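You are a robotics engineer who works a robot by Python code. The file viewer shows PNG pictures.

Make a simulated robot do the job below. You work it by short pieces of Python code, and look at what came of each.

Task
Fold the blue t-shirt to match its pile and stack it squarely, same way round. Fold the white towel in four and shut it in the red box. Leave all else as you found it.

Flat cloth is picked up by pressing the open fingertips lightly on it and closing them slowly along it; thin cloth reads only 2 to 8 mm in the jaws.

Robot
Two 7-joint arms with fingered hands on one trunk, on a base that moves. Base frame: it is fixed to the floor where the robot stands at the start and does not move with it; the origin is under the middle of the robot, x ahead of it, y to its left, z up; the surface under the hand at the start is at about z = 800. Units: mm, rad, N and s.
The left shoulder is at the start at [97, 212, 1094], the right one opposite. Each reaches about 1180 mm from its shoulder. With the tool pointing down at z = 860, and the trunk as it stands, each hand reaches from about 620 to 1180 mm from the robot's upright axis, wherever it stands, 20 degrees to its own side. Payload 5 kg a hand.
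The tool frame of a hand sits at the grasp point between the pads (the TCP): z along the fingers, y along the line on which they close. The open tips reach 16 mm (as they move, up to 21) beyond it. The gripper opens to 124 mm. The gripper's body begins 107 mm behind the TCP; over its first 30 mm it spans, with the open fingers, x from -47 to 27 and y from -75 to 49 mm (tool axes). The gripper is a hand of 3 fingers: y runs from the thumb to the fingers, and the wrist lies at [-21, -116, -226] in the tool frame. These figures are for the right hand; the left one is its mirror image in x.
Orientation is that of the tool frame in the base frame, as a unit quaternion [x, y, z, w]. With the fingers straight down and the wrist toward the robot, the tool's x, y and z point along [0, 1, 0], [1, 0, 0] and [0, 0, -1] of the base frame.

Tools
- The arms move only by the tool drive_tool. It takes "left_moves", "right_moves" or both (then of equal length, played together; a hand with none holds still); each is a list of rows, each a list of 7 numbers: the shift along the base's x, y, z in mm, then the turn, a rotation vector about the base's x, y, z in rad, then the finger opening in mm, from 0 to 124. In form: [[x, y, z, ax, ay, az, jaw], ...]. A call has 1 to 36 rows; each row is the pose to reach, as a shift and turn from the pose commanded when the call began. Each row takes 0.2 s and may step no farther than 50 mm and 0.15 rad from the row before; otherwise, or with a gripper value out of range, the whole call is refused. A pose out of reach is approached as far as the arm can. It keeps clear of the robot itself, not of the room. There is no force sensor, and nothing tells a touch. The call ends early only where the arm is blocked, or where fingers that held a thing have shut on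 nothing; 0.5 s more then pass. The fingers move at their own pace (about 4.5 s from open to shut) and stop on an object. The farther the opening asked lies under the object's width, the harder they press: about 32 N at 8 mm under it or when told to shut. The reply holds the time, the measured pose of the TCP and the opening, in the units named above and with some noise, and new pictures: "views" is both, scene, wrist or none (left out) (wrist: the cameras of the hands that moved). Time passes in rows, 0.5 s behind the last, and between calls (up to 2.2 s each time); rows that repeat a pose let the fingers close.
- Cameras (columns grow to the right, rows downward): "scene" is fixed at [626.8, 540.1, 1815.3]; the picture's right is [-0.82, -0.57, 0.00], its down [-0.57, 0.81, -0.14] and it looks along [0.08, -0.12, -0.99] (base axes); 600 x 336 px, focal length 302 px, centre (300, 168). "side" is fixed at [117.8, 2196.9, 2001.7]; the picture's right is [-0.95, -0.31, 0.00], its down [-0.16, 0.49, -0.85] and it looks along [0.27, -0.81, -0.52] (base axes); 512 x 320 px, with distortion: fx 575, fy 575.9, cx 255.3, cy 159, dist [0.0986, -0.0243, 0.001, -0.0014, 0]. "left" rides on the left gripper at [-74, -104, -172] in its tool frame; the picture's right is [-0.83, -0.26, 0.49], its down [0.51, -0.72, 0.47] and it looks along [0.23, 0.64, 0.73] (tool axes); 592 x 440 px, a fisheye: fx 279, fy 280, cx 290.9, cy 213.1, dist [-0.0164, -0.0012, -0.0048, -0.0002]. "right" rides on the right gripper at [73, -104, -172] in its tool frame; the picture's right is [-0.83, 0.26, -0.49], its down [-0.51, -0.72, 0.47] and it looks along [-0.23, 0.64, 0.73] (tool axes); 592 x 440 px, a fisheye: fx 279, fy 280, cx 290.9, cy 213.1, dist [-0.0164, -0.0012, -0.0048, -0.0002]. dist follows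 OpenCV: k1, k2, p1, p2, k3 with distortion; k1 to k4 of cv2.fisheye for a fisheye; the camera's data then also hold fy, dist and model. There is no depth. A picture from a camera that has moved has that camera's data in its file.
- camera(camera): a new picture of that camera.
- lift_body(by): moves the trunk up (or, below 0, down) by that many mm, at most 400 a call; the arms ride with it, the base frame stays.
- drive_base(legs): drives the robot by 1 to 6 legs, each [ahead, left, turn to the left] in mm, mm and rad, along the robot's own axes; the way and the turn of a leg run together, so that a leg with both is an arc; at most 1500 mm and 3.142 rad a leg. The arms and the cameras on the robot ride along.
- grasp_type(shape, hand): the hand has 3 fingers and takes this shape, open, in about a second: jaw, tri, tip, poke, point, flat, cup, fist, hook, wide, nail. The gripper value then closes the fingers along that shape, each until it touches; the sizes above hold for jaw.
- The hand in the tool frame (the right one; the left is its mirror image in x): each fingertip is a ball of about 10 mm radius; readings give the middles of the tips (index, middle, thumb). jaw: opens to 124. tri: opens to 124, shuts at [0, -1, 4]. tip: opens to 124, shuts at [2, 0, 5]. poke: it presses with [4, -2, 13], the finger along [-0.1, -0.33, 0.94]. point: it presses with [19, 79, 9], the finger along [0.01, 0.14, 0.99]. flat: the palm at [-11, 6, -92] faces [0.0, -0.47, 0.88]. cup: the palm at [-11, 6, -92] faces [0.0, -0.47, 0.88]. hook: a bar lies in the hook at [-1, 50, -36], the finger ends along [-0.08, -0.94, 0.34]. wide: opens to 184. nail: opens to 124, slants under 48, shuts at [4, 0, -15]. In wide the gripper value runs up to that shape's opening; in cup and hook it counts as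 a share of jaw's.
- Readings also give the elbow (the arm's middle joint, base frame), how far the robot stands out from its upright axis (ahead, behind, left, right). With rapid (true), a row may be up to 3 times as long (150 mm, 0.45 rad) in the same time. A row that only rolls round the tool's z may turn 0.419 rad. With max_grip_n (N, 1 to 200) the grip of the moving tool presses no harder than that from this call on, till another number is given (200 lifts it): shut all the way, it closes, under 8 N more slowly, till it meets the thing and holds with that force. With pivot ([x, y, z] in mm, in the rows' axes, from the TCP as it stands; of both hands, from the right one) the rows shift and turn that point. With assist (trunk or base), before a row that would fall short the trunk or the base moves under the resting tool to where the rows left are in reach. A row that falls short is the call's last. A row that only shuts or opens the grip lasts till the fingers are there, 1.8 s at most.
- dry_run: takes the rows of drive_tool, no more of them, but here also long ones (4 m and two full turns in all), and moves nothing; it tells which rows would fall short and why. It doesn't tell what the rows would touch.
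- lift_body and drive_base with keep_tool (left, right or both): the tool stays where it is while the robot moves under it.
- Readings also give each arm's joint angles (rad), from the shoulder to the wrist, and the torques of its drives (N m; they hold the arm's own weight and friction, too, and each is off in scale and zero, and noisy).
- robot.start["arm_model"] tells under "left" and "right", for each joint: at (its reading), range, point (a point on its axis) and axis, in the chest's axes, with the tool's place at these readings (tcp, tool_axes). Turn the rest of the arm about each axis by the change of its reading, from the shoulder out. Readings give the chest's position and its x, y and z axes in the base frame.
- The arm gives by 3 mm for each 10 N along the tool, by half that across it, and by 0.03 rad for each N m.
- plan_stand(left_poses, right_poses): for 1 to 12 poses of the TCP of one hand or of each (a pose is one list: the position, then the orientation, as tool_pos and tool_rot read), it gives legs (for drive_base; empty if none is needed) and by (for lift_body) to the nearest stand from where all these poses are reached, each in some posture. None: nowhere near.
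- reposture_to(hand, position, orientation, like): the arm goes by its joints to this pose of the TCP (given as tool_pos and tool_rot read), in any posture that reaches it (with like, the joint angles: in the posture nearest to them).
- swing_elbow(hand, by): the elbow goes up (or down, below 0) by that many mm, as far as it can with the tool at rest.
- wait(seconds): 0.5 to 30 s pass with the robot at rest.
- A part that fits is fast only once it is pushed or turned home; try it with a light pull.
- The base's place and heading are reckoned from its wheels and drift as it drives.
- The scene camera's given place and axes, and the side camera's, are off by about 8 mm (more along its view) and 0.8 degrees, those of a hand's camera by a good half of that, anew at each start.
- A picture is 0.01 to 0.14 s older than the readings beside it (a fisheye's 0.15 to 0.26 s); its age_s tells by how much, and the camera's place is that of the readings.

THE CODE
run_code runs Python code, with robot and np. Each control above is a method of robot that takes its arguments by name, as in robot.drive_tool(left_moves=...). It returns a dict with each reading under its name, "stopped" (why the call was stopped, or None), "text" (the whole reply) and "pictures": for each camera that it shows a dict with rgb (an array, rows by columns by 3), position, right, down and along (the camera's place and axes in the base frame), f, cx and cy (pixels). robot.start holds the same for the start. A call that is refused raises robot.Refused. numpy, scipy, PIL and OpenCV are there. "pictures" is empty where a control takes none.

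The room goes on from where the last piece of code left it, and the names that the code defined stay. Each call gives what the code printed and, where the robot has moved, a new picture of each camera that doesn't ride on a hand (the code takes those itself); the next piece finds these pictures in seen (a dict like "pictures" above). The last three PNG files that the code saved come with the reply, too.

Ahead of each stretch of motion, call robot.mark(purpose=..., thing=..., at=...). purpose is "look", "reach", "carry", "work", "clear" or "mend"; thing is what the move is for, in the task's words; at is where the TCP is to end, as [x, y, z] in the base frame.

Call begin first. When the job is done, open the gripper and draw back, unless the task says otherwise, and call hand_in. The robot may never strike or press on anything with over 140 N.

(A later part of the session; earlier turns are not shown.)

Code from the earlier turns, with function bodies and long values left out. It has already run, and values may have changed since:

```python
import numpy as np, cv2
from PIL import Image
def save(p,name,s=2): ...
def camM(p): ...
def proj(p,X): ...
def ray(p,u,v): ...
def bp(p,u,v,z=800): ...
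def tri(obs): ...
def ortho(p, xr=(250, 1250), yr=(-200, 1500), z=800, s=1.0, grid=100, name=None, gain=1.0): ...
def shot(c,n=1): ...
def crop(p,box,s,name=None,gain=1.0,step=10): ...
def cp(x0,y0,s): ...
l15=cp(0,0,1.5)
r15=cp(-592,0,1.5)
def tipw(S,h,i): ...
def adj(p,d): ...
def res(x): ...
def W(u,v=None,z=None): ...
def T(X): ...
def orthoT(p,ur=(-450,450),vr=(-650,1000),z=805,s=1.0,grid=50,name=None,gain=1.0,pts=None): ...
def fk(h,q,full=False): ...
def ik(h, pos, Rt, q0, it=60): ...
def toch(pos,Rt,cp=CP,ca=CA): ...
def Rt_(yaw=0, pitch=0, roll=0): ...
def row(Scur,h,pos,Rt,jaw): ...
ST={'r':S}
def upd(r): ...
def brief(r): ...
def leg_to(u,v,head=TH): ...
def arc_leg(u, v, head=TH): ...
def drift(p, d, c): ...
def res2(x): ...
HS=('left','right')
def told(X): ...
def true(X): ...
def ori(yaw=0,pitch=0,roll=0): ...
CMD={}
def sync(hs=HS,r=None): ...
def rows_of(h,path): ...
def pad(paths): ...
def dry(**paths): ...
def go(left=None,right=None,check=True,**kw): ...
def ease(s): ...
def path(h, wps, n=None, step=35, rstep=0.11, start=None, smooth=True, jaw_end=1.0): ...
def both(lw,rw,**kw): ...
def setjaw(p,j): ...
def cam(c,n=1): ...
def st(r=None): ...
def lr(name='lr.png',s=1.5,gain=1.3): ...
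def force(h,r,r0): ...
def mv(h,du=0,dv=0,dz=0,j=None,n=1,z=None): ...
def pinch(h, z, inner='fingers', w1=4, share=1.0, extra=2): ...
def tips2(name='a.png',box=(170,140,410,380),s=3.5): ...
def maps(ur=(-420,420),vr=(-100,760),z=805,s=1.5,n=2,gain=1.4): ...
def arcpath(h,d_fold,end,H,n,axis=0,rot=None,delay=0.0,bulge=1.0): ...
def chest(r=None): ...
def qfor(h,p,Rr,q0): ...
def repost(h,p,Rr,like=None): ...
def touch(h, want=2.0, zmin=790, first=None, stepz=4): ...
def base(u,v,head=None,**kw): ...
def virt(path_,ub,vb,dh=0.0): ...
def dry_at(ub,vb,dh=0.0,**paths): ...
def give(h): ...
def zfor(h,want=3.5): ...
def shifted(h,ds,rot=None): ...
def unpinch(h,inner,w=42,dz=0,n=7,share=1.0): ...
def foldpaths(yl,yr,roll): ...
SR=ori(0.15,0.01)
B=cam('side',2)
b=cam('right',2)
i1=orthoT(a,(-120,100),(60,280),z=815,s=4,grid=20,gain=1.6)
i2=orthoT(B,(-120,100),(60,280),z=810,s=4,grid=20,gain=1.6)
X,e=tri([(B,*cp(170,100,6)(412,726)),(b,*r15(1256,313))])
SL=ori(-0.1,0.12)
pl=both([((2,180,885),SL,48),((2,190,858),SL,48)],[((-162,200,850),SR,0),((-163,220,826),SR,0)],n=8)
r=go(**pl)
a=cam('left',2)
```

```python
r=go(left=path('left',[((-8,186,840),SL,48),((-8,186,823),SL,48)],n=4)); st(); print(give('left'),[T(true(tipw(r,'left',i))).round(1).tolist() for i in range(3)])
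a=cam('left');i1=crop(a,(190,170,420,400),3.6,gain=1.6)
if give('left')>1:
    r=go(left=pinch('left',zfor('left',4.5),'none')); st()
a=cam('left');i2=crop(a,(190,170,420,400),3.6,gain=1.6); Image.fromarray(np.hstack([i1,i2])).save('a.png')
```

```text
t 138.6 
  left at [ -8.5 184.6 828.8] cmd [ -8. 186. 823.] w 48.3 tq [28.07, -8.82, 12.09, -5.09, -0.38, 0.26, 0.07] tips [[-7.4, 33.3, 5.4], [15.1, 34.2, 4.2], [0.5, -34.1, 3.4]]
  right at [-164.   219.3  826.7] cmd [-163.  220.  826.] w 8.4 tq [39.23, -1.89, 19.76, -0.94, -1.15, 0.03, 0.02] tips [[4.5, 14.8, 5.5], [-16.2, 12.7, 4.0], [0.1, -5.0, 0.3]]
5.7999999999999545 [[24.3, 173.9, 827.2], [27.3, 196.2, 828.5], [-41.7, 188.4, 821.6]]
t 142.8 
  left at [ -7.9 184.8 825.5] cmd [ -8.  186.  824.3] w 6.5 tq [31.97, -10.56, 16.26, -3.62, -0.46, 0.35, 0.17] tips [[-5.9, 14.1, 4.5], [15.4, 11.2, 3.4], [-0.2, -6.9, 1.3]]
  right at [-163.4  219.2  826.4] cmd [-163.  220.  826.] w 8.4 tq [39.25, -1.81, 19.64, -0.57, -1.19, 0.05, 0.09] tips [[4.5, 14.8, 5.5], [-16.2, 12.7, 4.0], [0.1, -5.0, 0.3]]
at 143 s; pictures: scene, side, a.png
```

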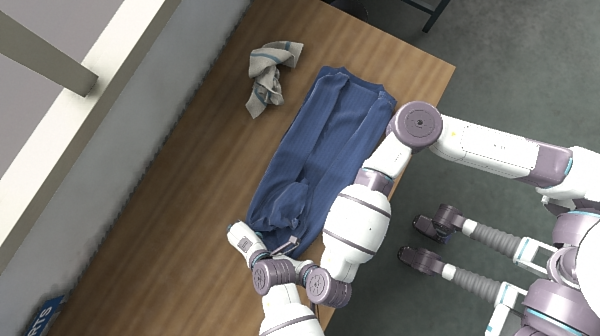

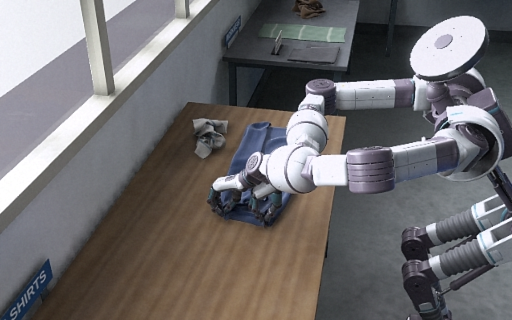

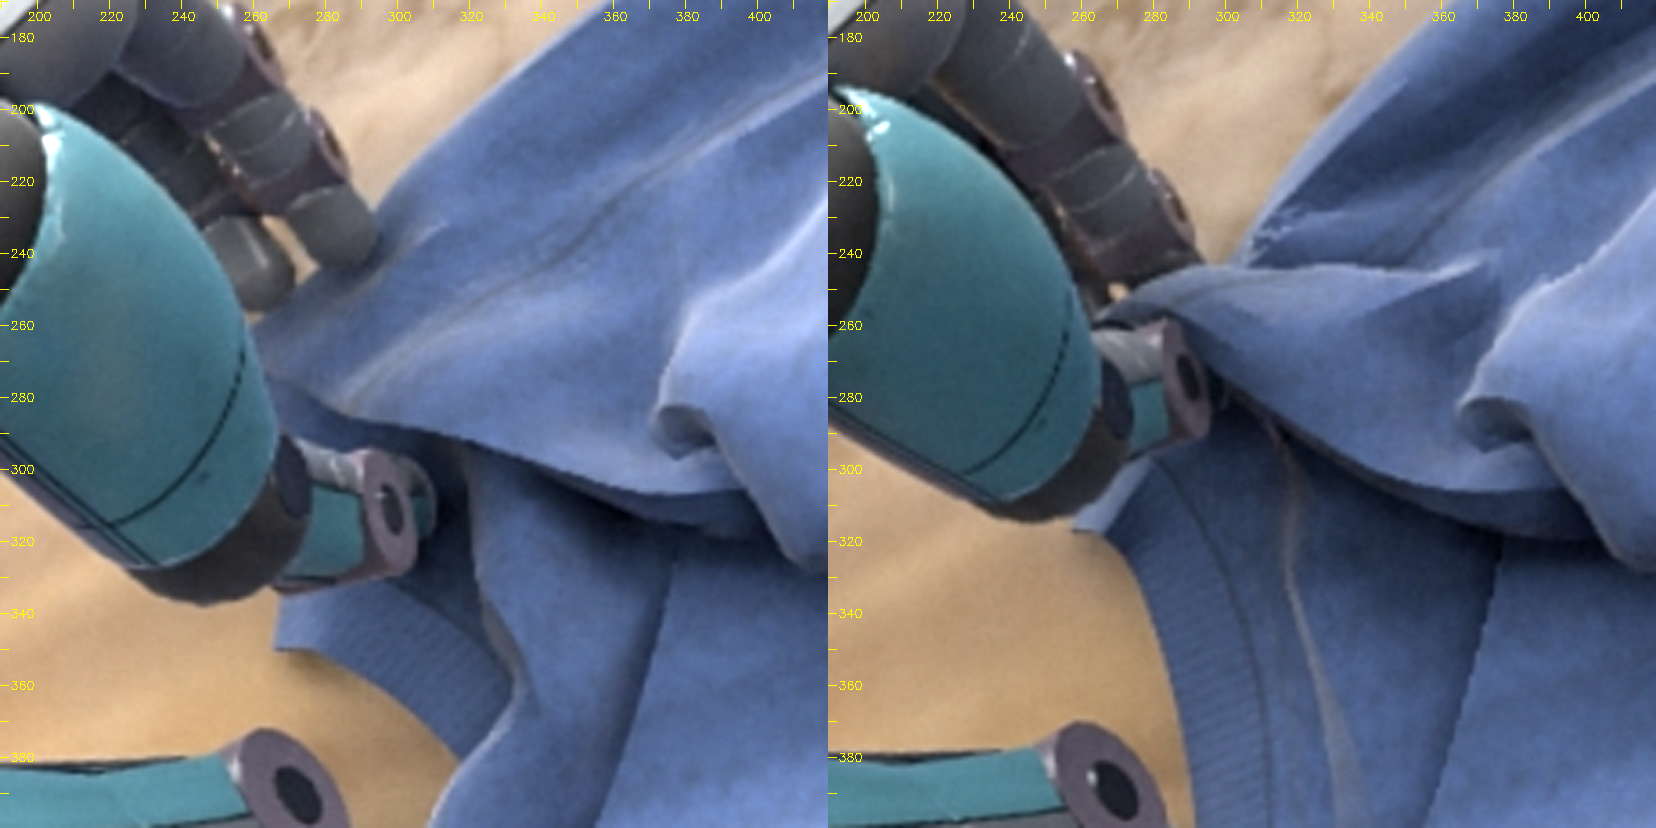

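```python
robot.mark(purpose='work',thing='blue t-shirt',at=W(-23,-400,890).tolist())
pl=both([((-9,172,850),SL,0),((-16,45,990),ori(-0.2,0.06,0.05),0),((-22,-100,1135),ori(-0.25,0,0.15),0)],
        [((-165,200,845),SR,0),((-172,52,990),ori(0.2,0,0.05),0),((-178,-100,1138),ori(0.25,0,0.15),0)],step=28)
r=go(**pl); st(); a,b=lr(gain=1.4)
B=cam('side',2); crop(B,(170,40,340,250),5,'a.png',1.4)
```

```text
t 147.5 
  left at [ -22.   -99.8 1134.6] cmd [ -22. -100. 1135.] w 1.5 tq [39.48, -2.22, 18.55, -7.04, -1.22, 0.66, 0.09] tips [[-8.5, 13.6, 5.3], [15.7, 7.0, 2.8], [-1.1, -2.7, 1.3]]
  right at [-178.5 -100.  1138.2] cmd [-178. -100. 1138.] w 8.4 tq [35.77, -1.36, 17.74, -6.14, -0.94, 0.6, 0.02] tips [[4.5, 14.8, 5.5], [-16.2, 12.7, 4.0], [0.1, -5.0, 0.3]]
at 149 s; pictures: scene, side, lr.png, a.png
```

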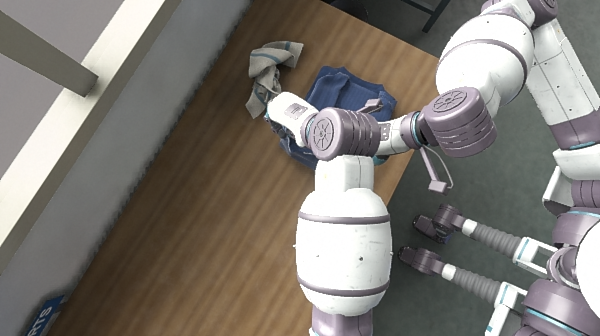

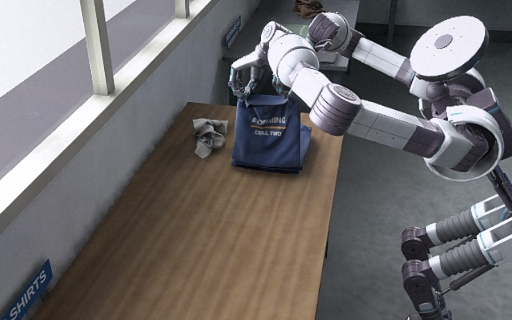

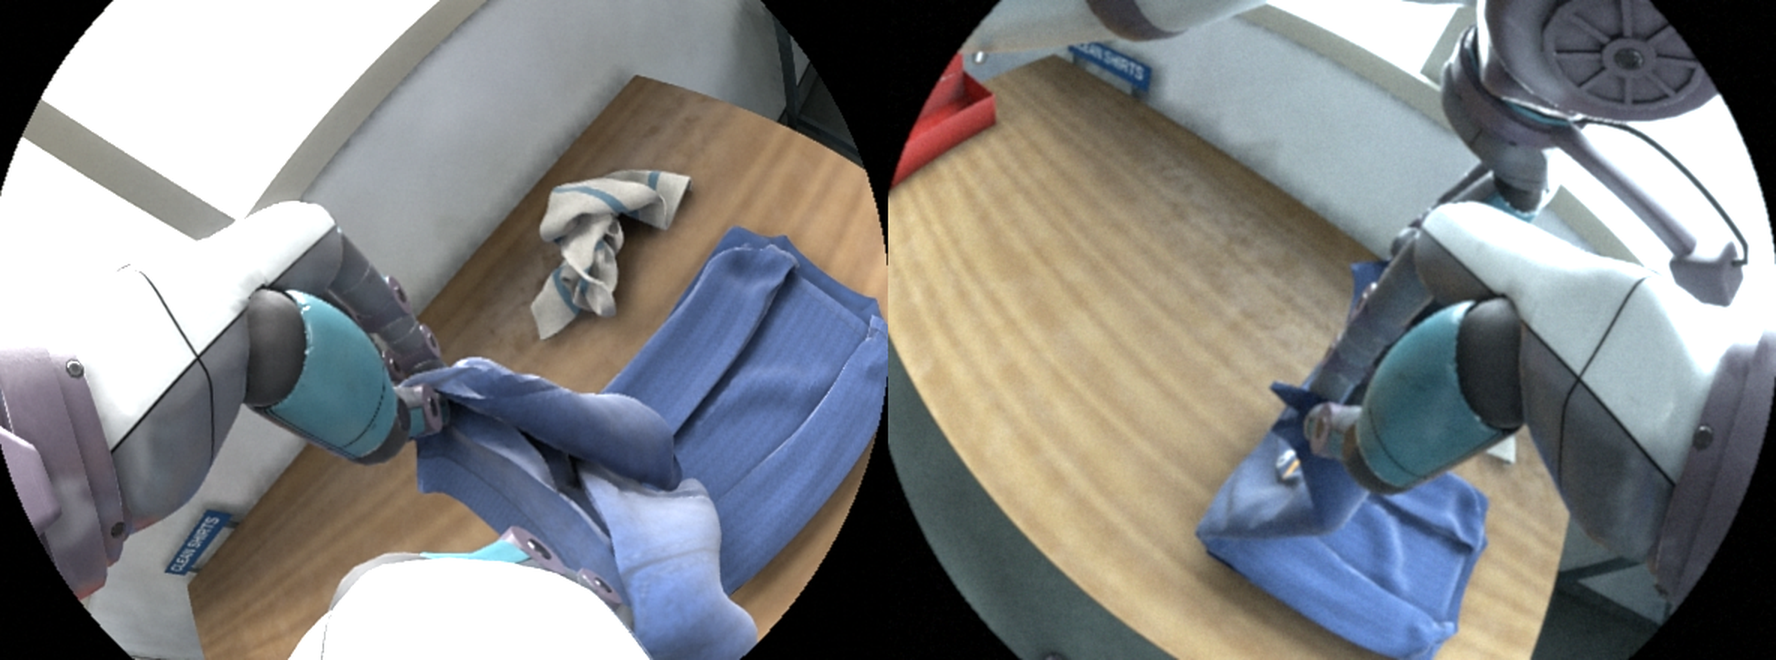

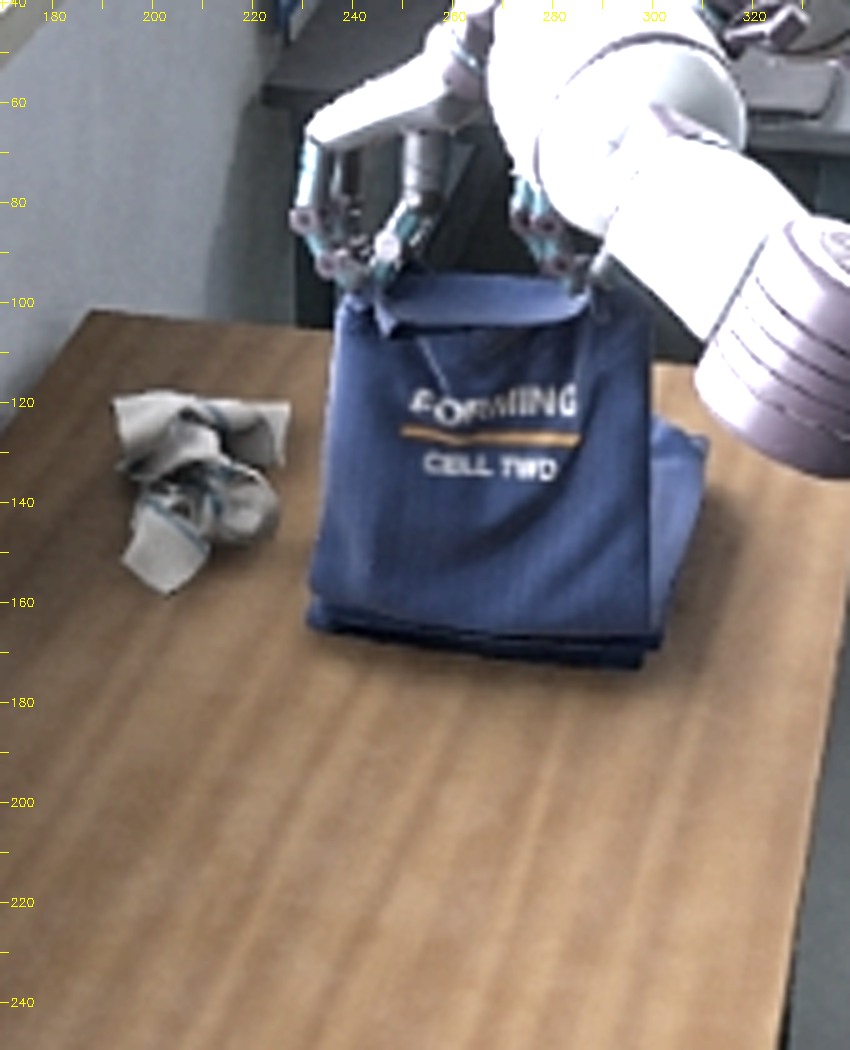

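```python
EL=ori(-0.2,0,0.5); ER=ori(0.2,0,0.5)
pl=both([((-23,-165,1100),ori(-0.25,0,0.22),0),((-23,-290,985),ori(-0.22,0,0.4),0),((-23,-372,905),EL,0)],
        [((-179,-170,1102),ori(0.25,0,0.22),0),((-179,-300,982),ori(0.22,0,0.4),0),((-179,-385,897),ER,0)],step=28)
r=go(**pl); st(); a,b=lr(gain=1.4)
B=cam('side',2); crop(B,(200,70,340,190),8,'a.png',1.4)
A=cam('scene',2); orthoT(A,(-300,120),(-520,-40),z=850,s=2.2,name='m1.png',gain=1.4)
```

```text
t 154.3 
  left at [ -22.3 -372.4  904.3] cmd [ -23. -372.  905.] w 1.5 tq [42.01, 2.64, 18.48, -3.56, -1.61, -0.13, 0.45] tips [[-8.5, 13.6, 5.3], [15.7, 7.0, 2.8], [-1.1, -2.7, 1.3]]
  right at [-179.5 -385.6  896.8] cmd [-179. -385.  897.] w 8.4 tq [21.4, 11.3, 19.26, -0.58, 0.05, 1.18, -0.06] tips [[4.5, 14.8, 5.5], [-16.2, 12.7, 4.0], [0.1, -5.0, 0.3]]
at 154 s; pictures: scene, side, lr.png, a.png, m1.png
```

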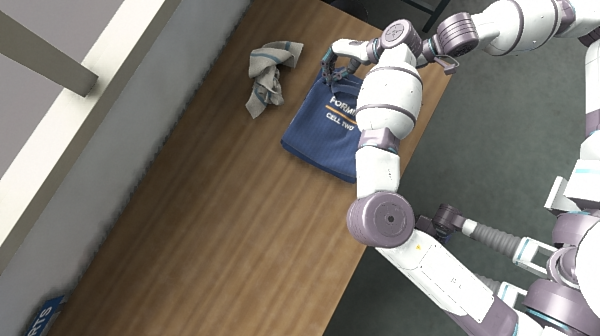

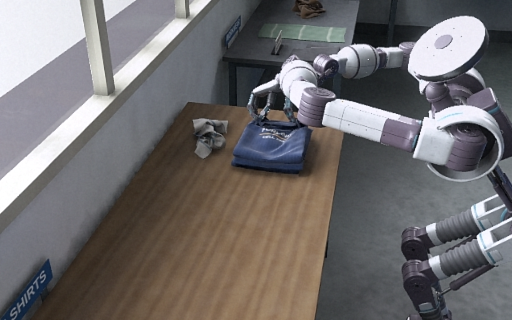

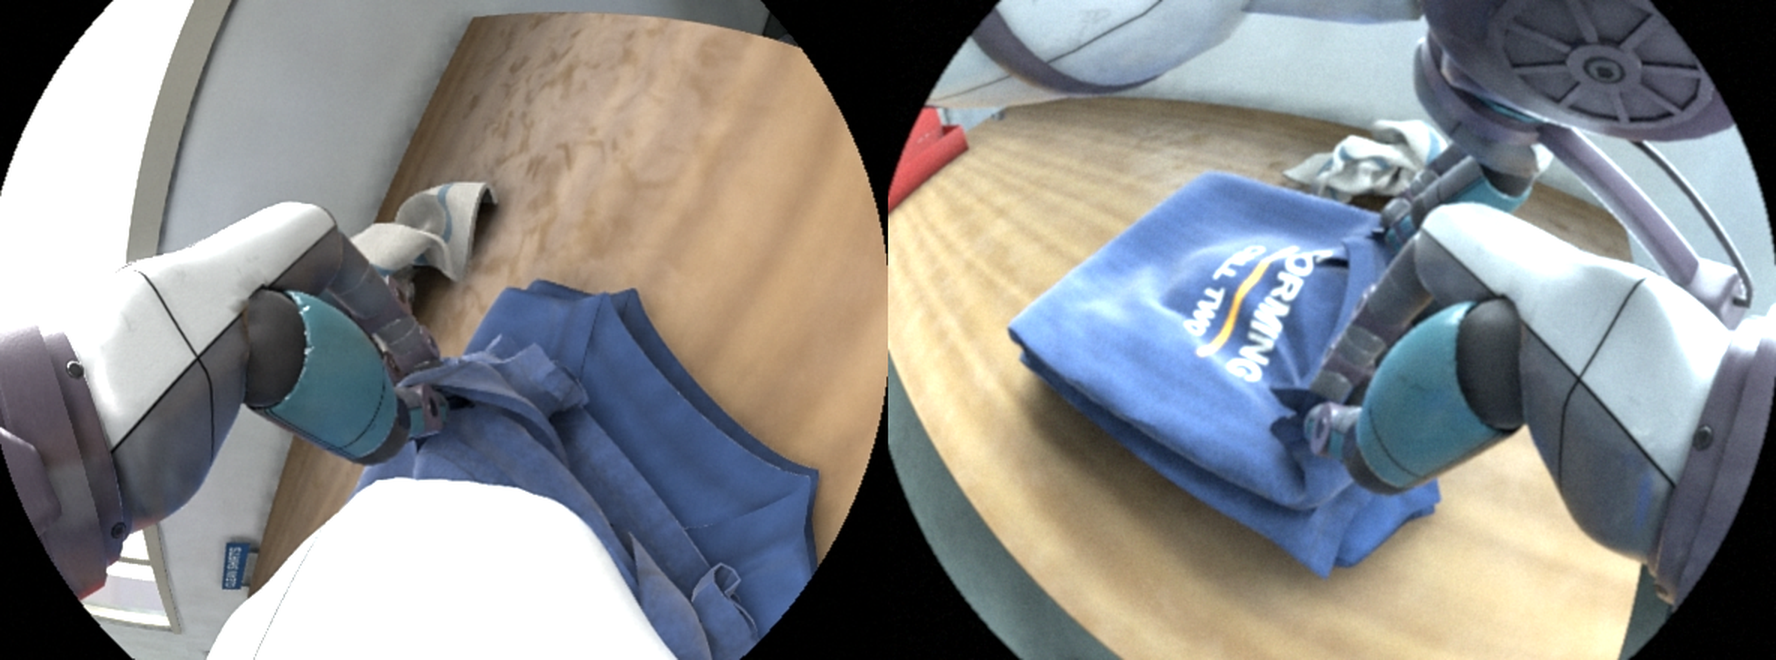

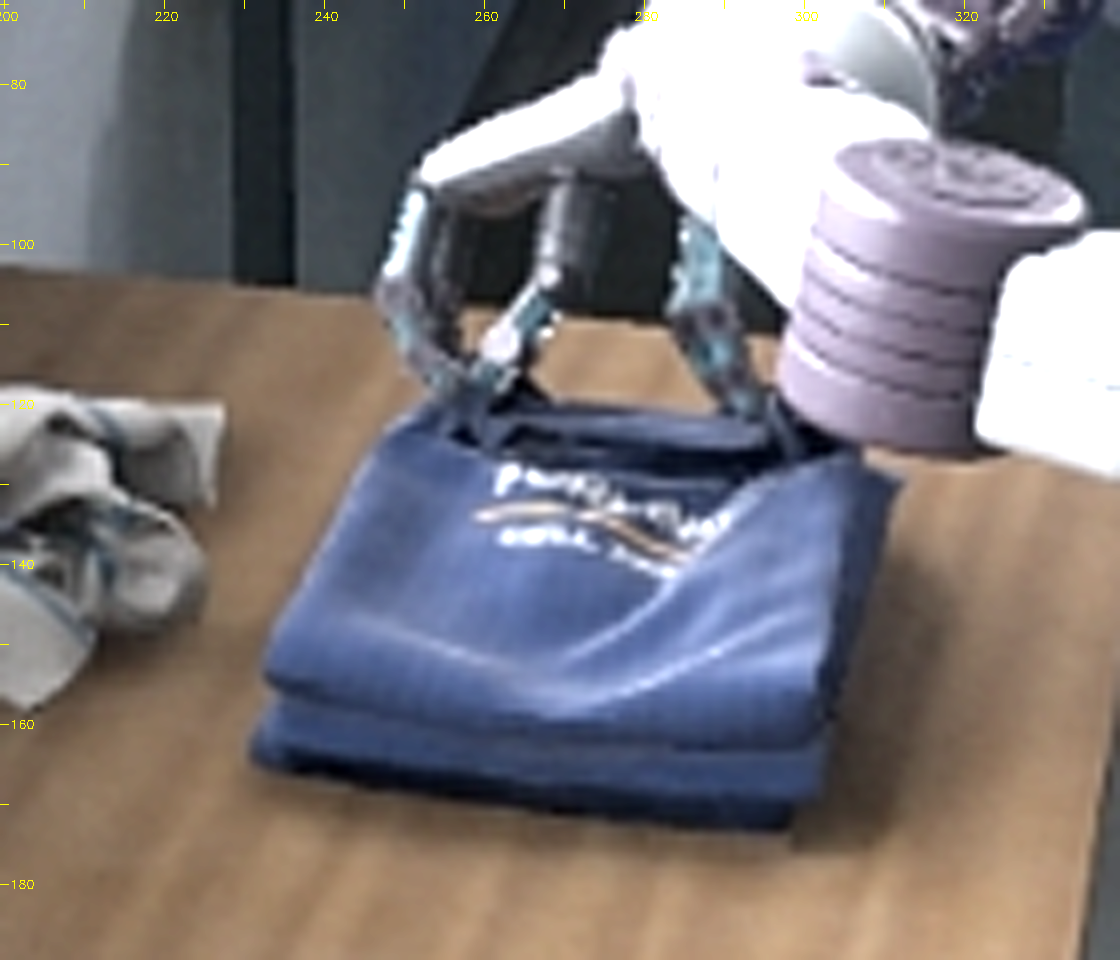

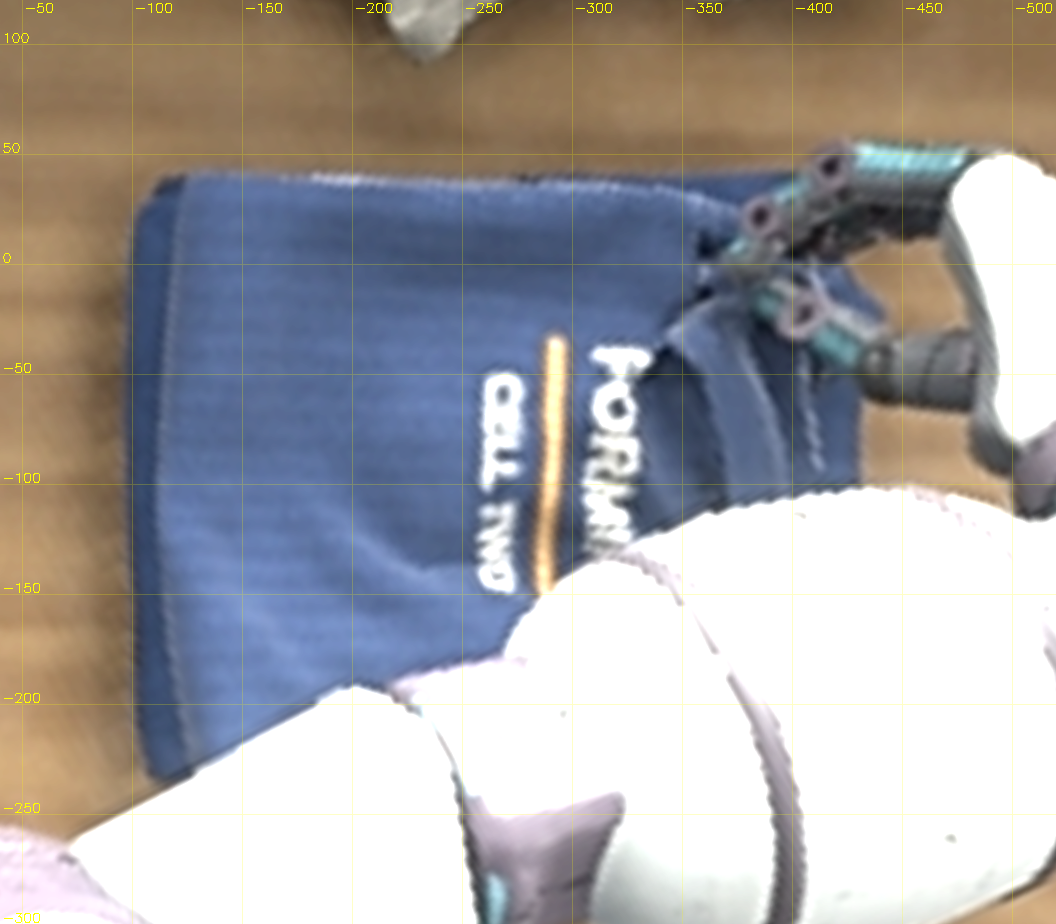

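```python
for roll in (0.9,0.75,0.6,0.5):
    EL=ori(-0.1,0,roll); ER=ori(0.1,0,roll)
    pl=both([((-22,-402,888),EL,0)],[((-180,-412,880),ER,0)],step=12,rstep=0.1)
    if dry(**pl): break
print(roll)
r=go(**pl); st(); a,b=lr(gain=1.4)
B=cam('side',2); crop(B,(200,70,340,190),8,'a.png',1.4)
A=cam('scene',2); orthoT(A,(-300,120),(-520,-40),z=850,s=2.2,name='m1.png',gain=1.4)
```

```text
DRY: ['left hand would fall short: row 6 (row 6: joint 2 at its end (1 is at the shoulder); short by 4.0 mm and 0.035 rad; the last pose is in reach with the trunk moved by -150.0 mm; with assist the robot looks for a place from which the rows are in reach)']
0.75
t 155.8 
  left at [ -21.6 -402.   887.9] cmd [ -22. -402.  888.] w 1.5 tq [41.05, -0.29, 13.32, -1.75, -1.5, -0.18, 0.43] tips [[-8.5, 13.6, 5.3], [15.7, 7.0, 2.8], [-1.1, -4.4, 1.1]]
  right at [-180.5 -411.8  880.3] cmd [-180. -412.  880.] w 8.4 tq [19.27, 15.84, 18.52, 0.27, 0.22, 0.98, -0.05] tips [[4.5, 14.8, 5.5], [-16.2, 12.7, 4.0], [0.1, -5.0, 0.3]]
at 156 s; pictures: scene, side, lr.png, a.png, m1.png
```

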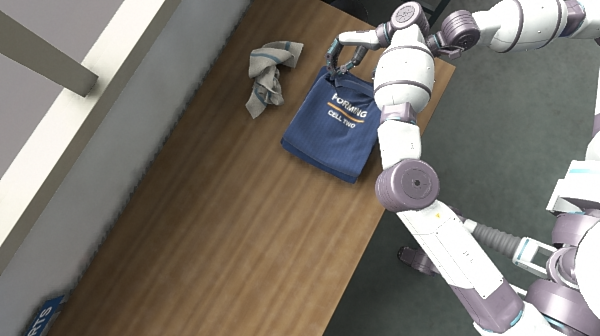

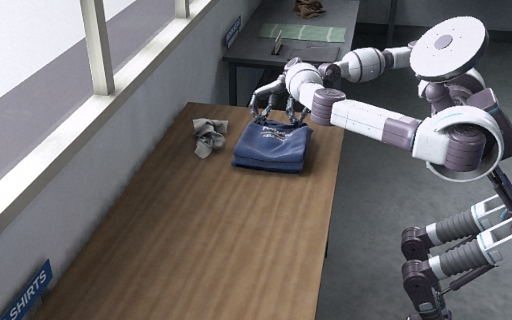

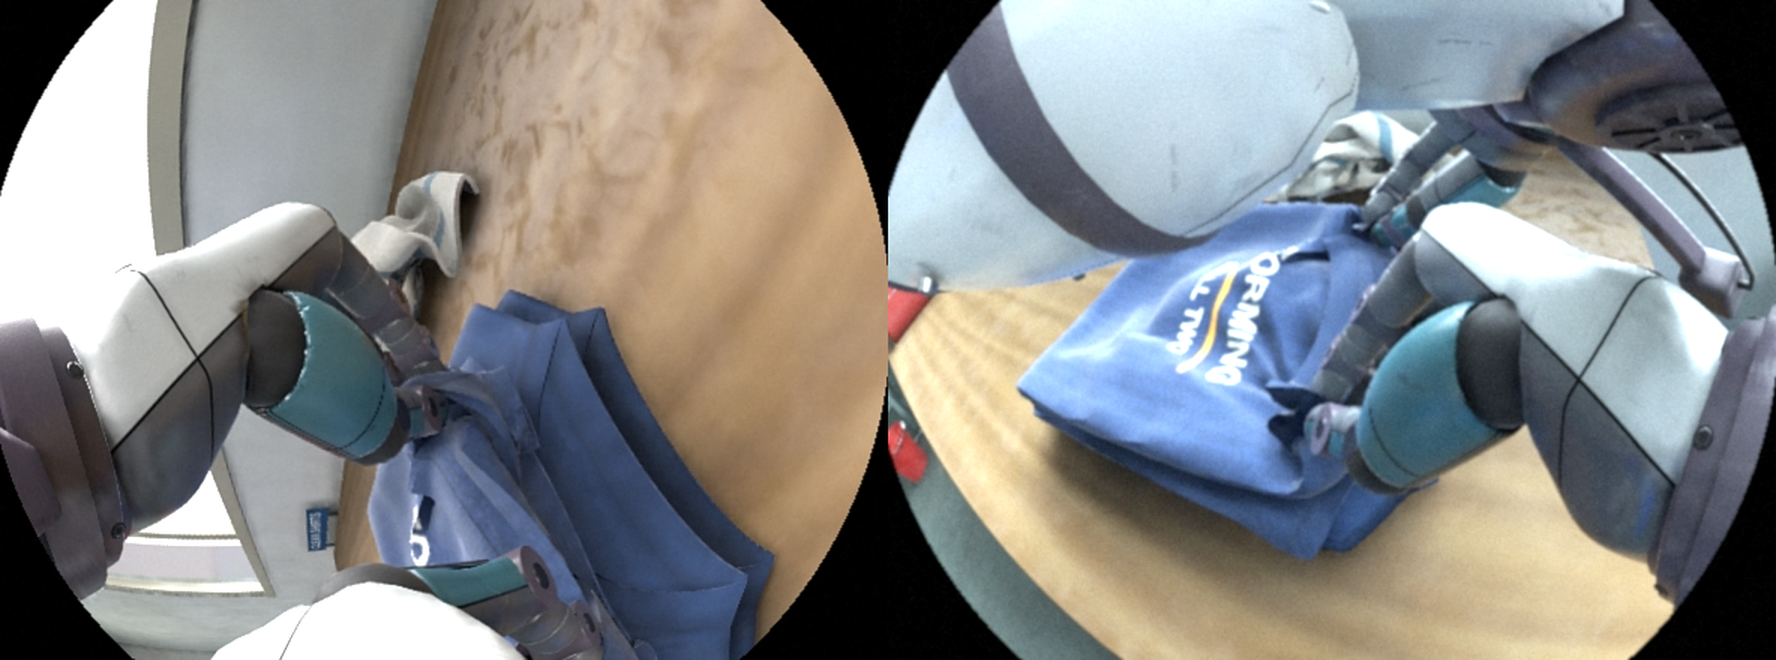

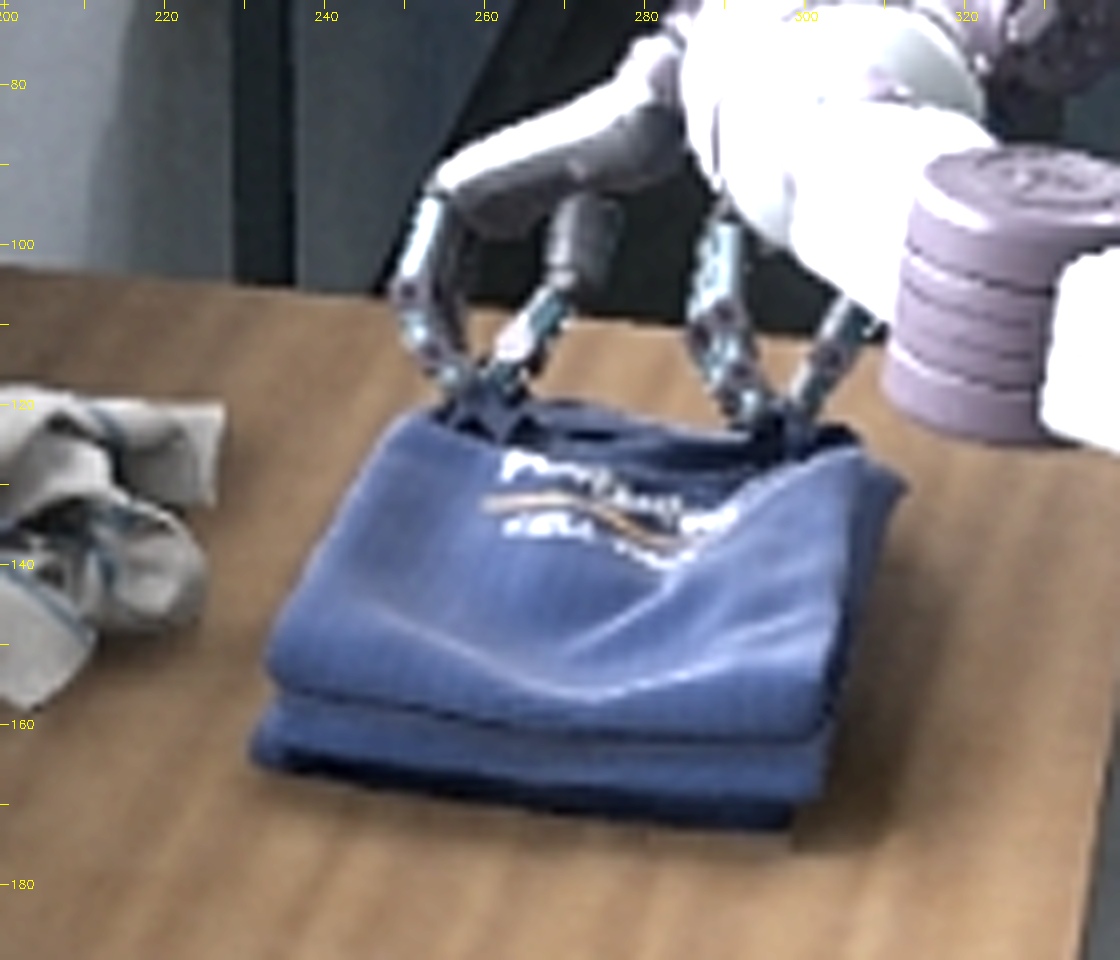

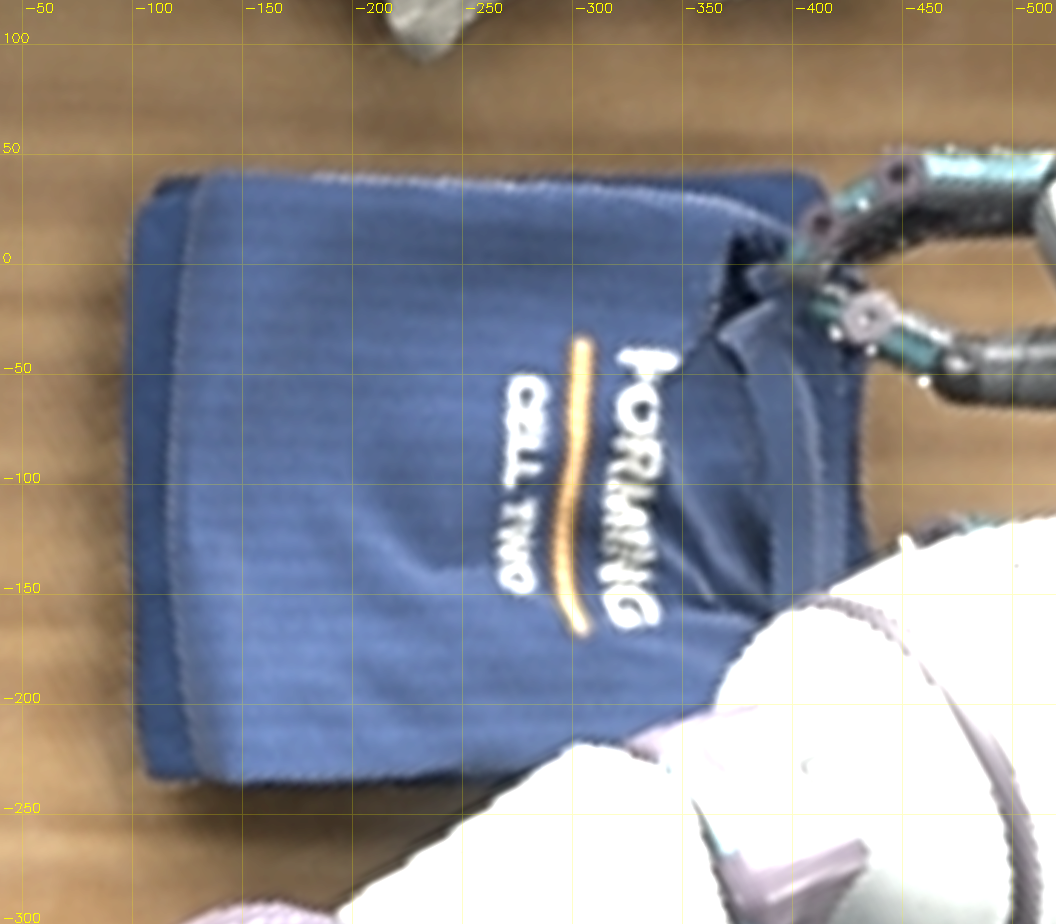

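```python
robot.mark(purpose='clear',thing='blue t-shirt',at=W(0,-450,915).tolist())
pl=dict(left=unpinch('left','thumb',w=46,dz=-2,share=0.9),right=unpinch('right','fingers',w=46,dz=-1,share=0.9))
r=go(**pl); st()
A=cam('scene',2); i1=orthoT(A,(-300,120),(-520,-240),z=870,s=2.4,gain=1.5)
a,b=lr(gain=1.4); Image.fromarray(i1).save('m1.png')
B=cam('side',2); crop(B,(200,70,340,190),8,'a.png',1.4)
```

```text
t 157.8 
  left at [  -2.8 -404.3  885.7] cmd [  -3.2 -403.9  886. ] w 46.0 tq [41.46, 0.63, 12.04, -2.87, -1.58, -0.28, 0.38] tips [[-7.6, 31.3, 4.6], [15.0, 31.2, 5.0], [-0.1, -39.7, 2.8]]
  right at [-199.1 -414.4  879.6] cmd [-198.8 -413.9  879. ] w 43.7 tq [17.32, 15.4, 19.4, -0.1, 0.53, 1.27, -0.1] tips [[9.1, 32.0, 5.1], [-14.6, 31.7, 5.2], [-0.7, -32.2, 3.0]]
at 158 s; pictures: scene, side, lr.png, m1.png, a.png
```

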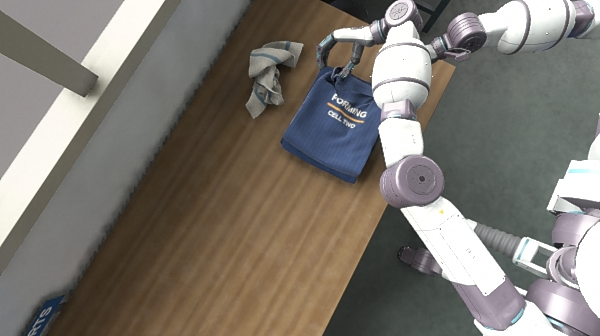

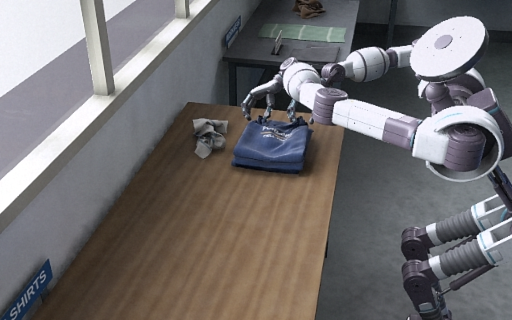

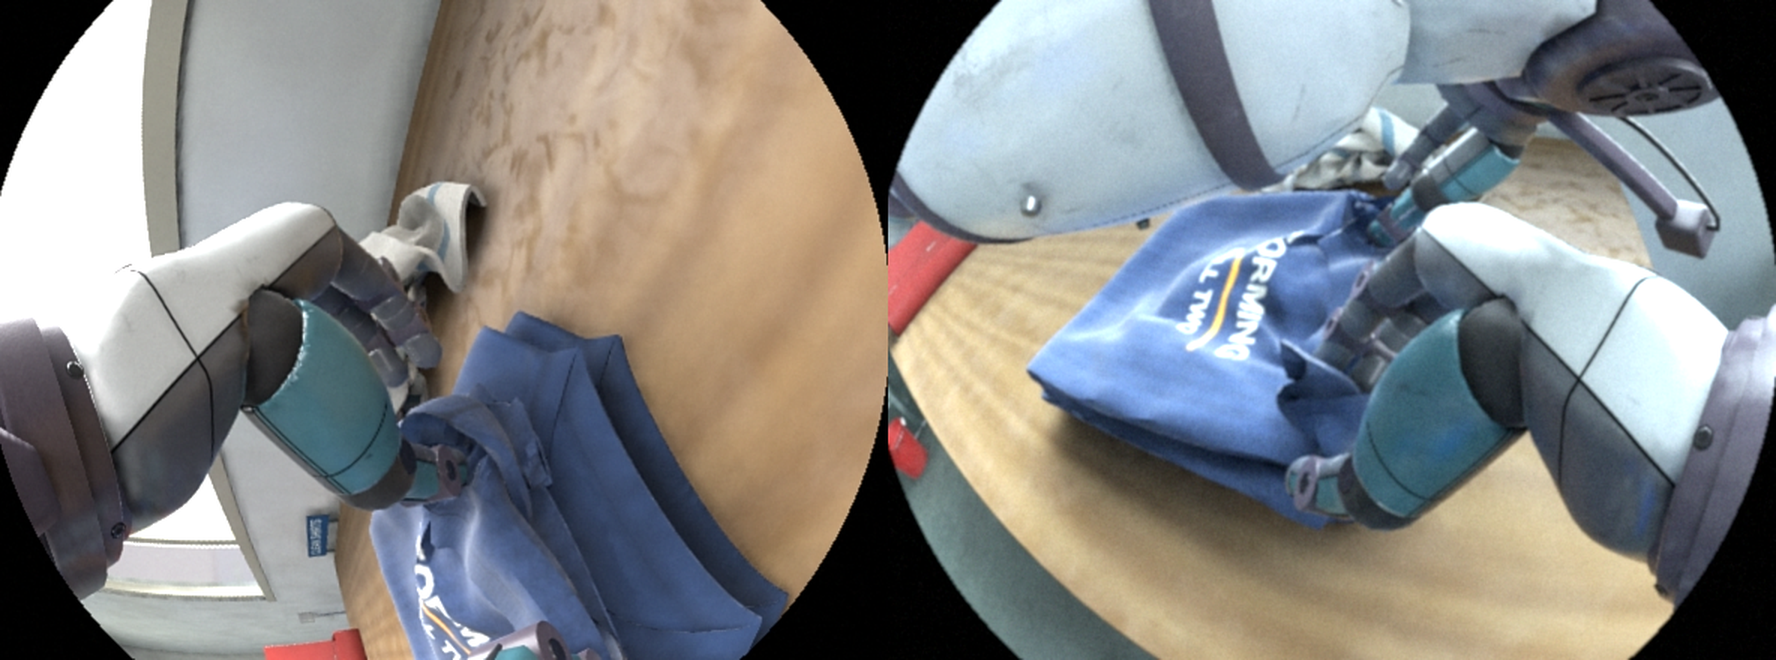

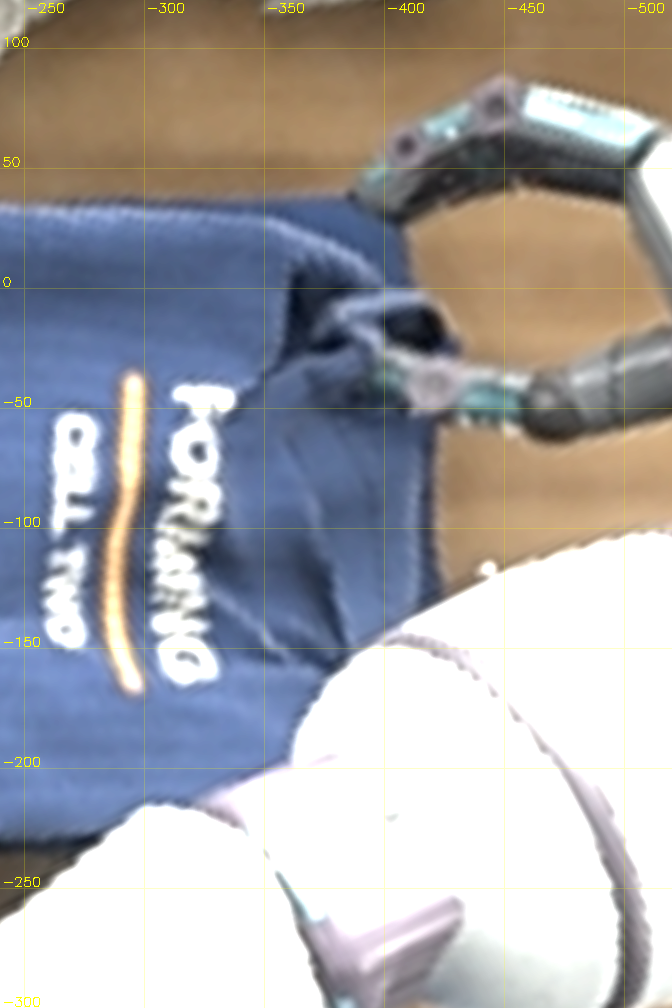

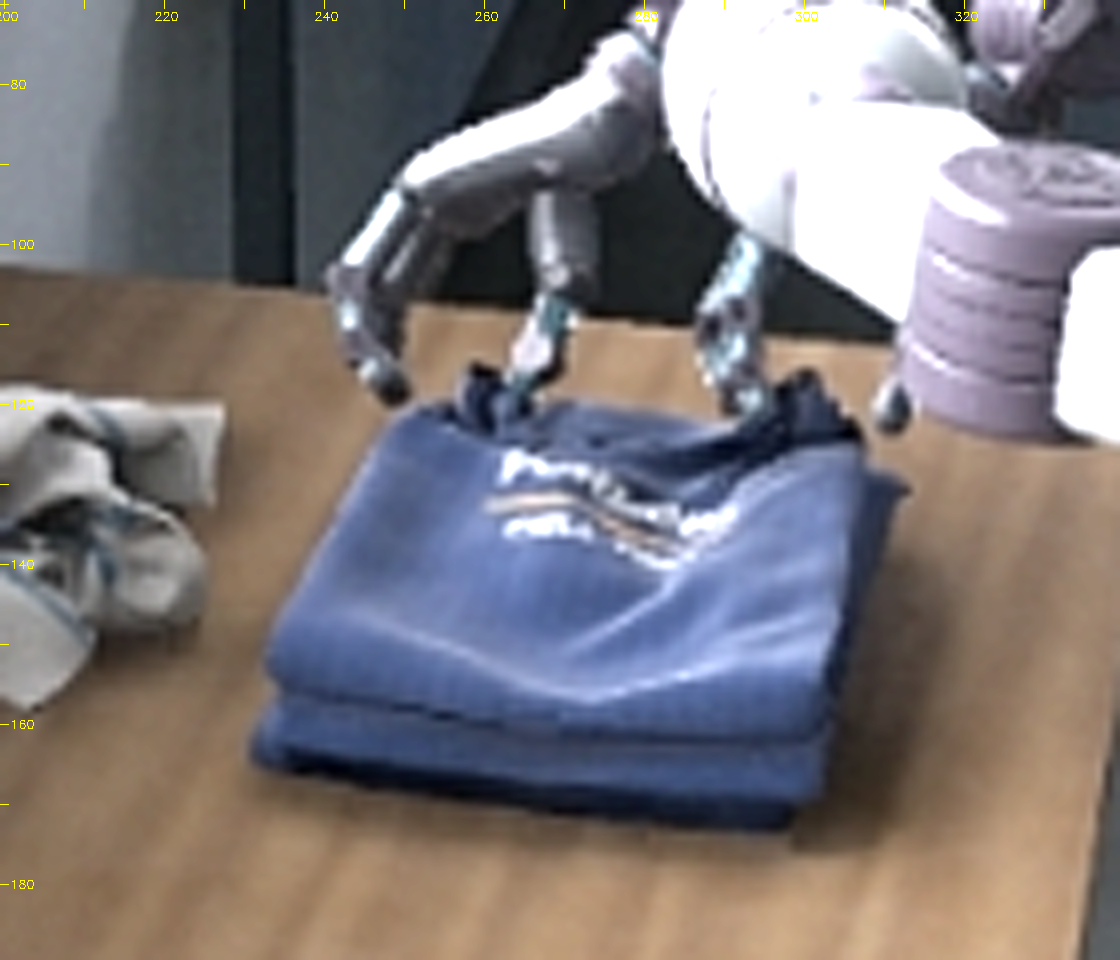

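```python
st()
lr()
```

```text
t 157.8 
  left at [  -2.8 -404.3  885.7] cmd [  -3.2 -403.9  886. ] w 46.0 tq [41.46, 0.63, 12.04, -2.87, -1.58, -0.28, 0.38] tips [[-7.6, 31.3, 4.6], [15.0, 31.2, 5.0], [-0.1, -39.7, 2.8]]
  right at [-199.1 -414.4  879.6] cmd [-198.8 -413.9  879. ] w 43.7 tq [17.32, 15.4, 19.4, -0.1, 0.53, 1.27, -0.1] tips [[9.1, 32.0, 5.1], [-14.6, 31.7, 5.2], [-0.7, -32.2, 3.0]]
at 158 s; pictures: lr.png
```

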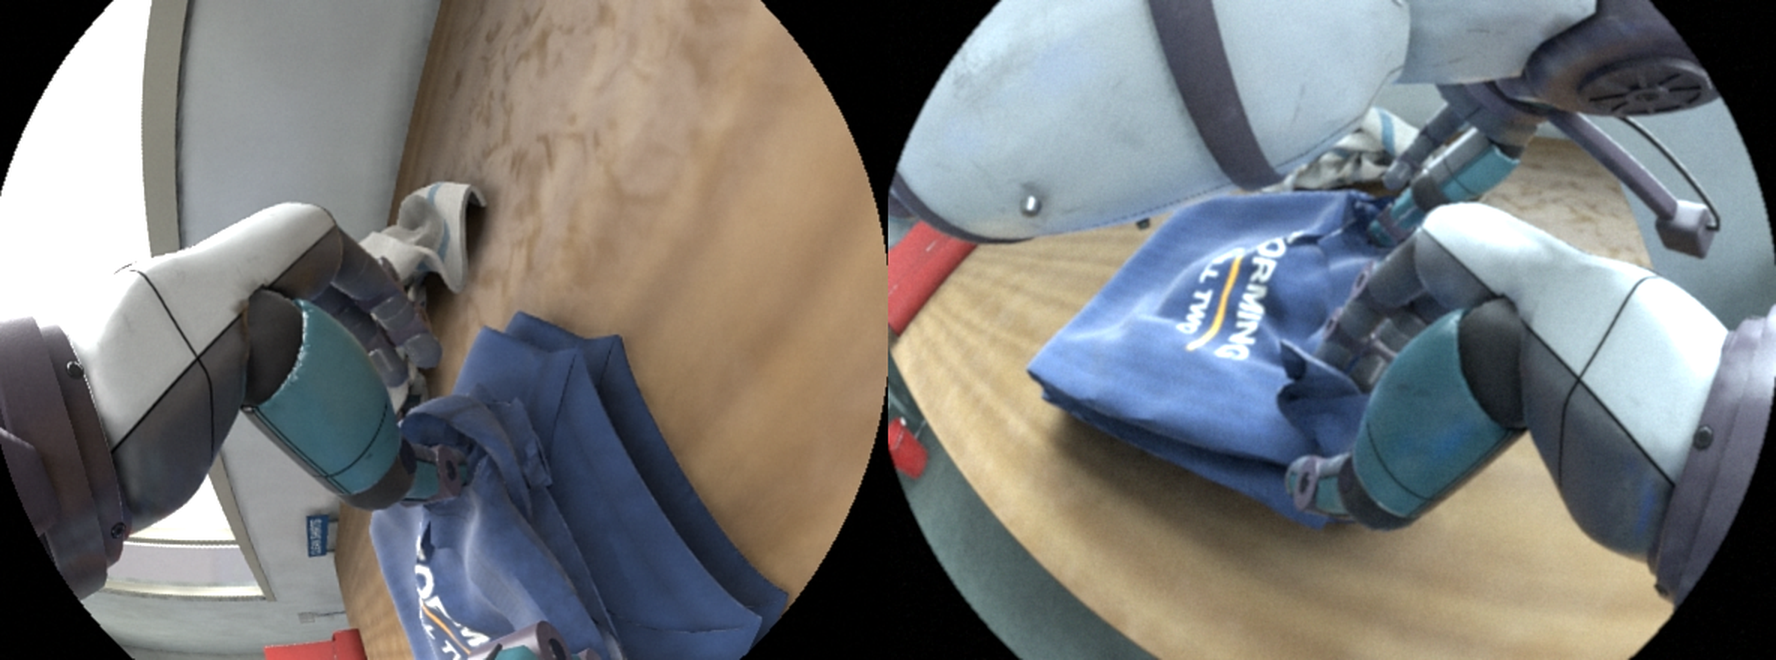

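```python
A,B=maps((-350,400),(-650,50),z=870,s=1.5)
r=ST['r']
for h in HS: print(h,[T(true(tipw(r,h,i))).round(1).tolist() for i in range(3)], r[h+'_joint angles'] if h+'_joint angles' in r else '')
print(list(r.keys()))
```

```text
left [[28.0, -409.8, 877.1], [29.7, -393.1, 892.2], [-42.1, -398.4, 883.7]] [2.208, -0.398, -1.691, 0.808, 0.752, -1.733, 0.791]
right [[-168.3, -401.1, 882.0], [-166.9, -418.3, 865.7], [-231.3, -416.2, 877.0]] [1.634, 1.485, -1.131, 2.089, 1.819, -0.59, 0.567]
['stopped', 'text', 't', 'left_tool_pos', 'left_tool_rot', 'left_gripper_width', 'left_shape', 'left_fingertips', 'left_joint angles', 'left_joint torques', 'left_elbow', 'right_tool_pos', 'right_tool_rot', 'right_gripper_width', 'right_shape', 'right_fingertips', 'right_joint angles', 'right_joint torques', 'right_elbow', "left joints allow a turn about the tool's z of", "right joints allow a turn about the tool's z of", 'trunk travel left (down, up)', 'robot x, y, heading', 'stands out', 'chest position', 'chest axes', 'pictures']
at 158 s; pictures: m1.png, m2.png
```

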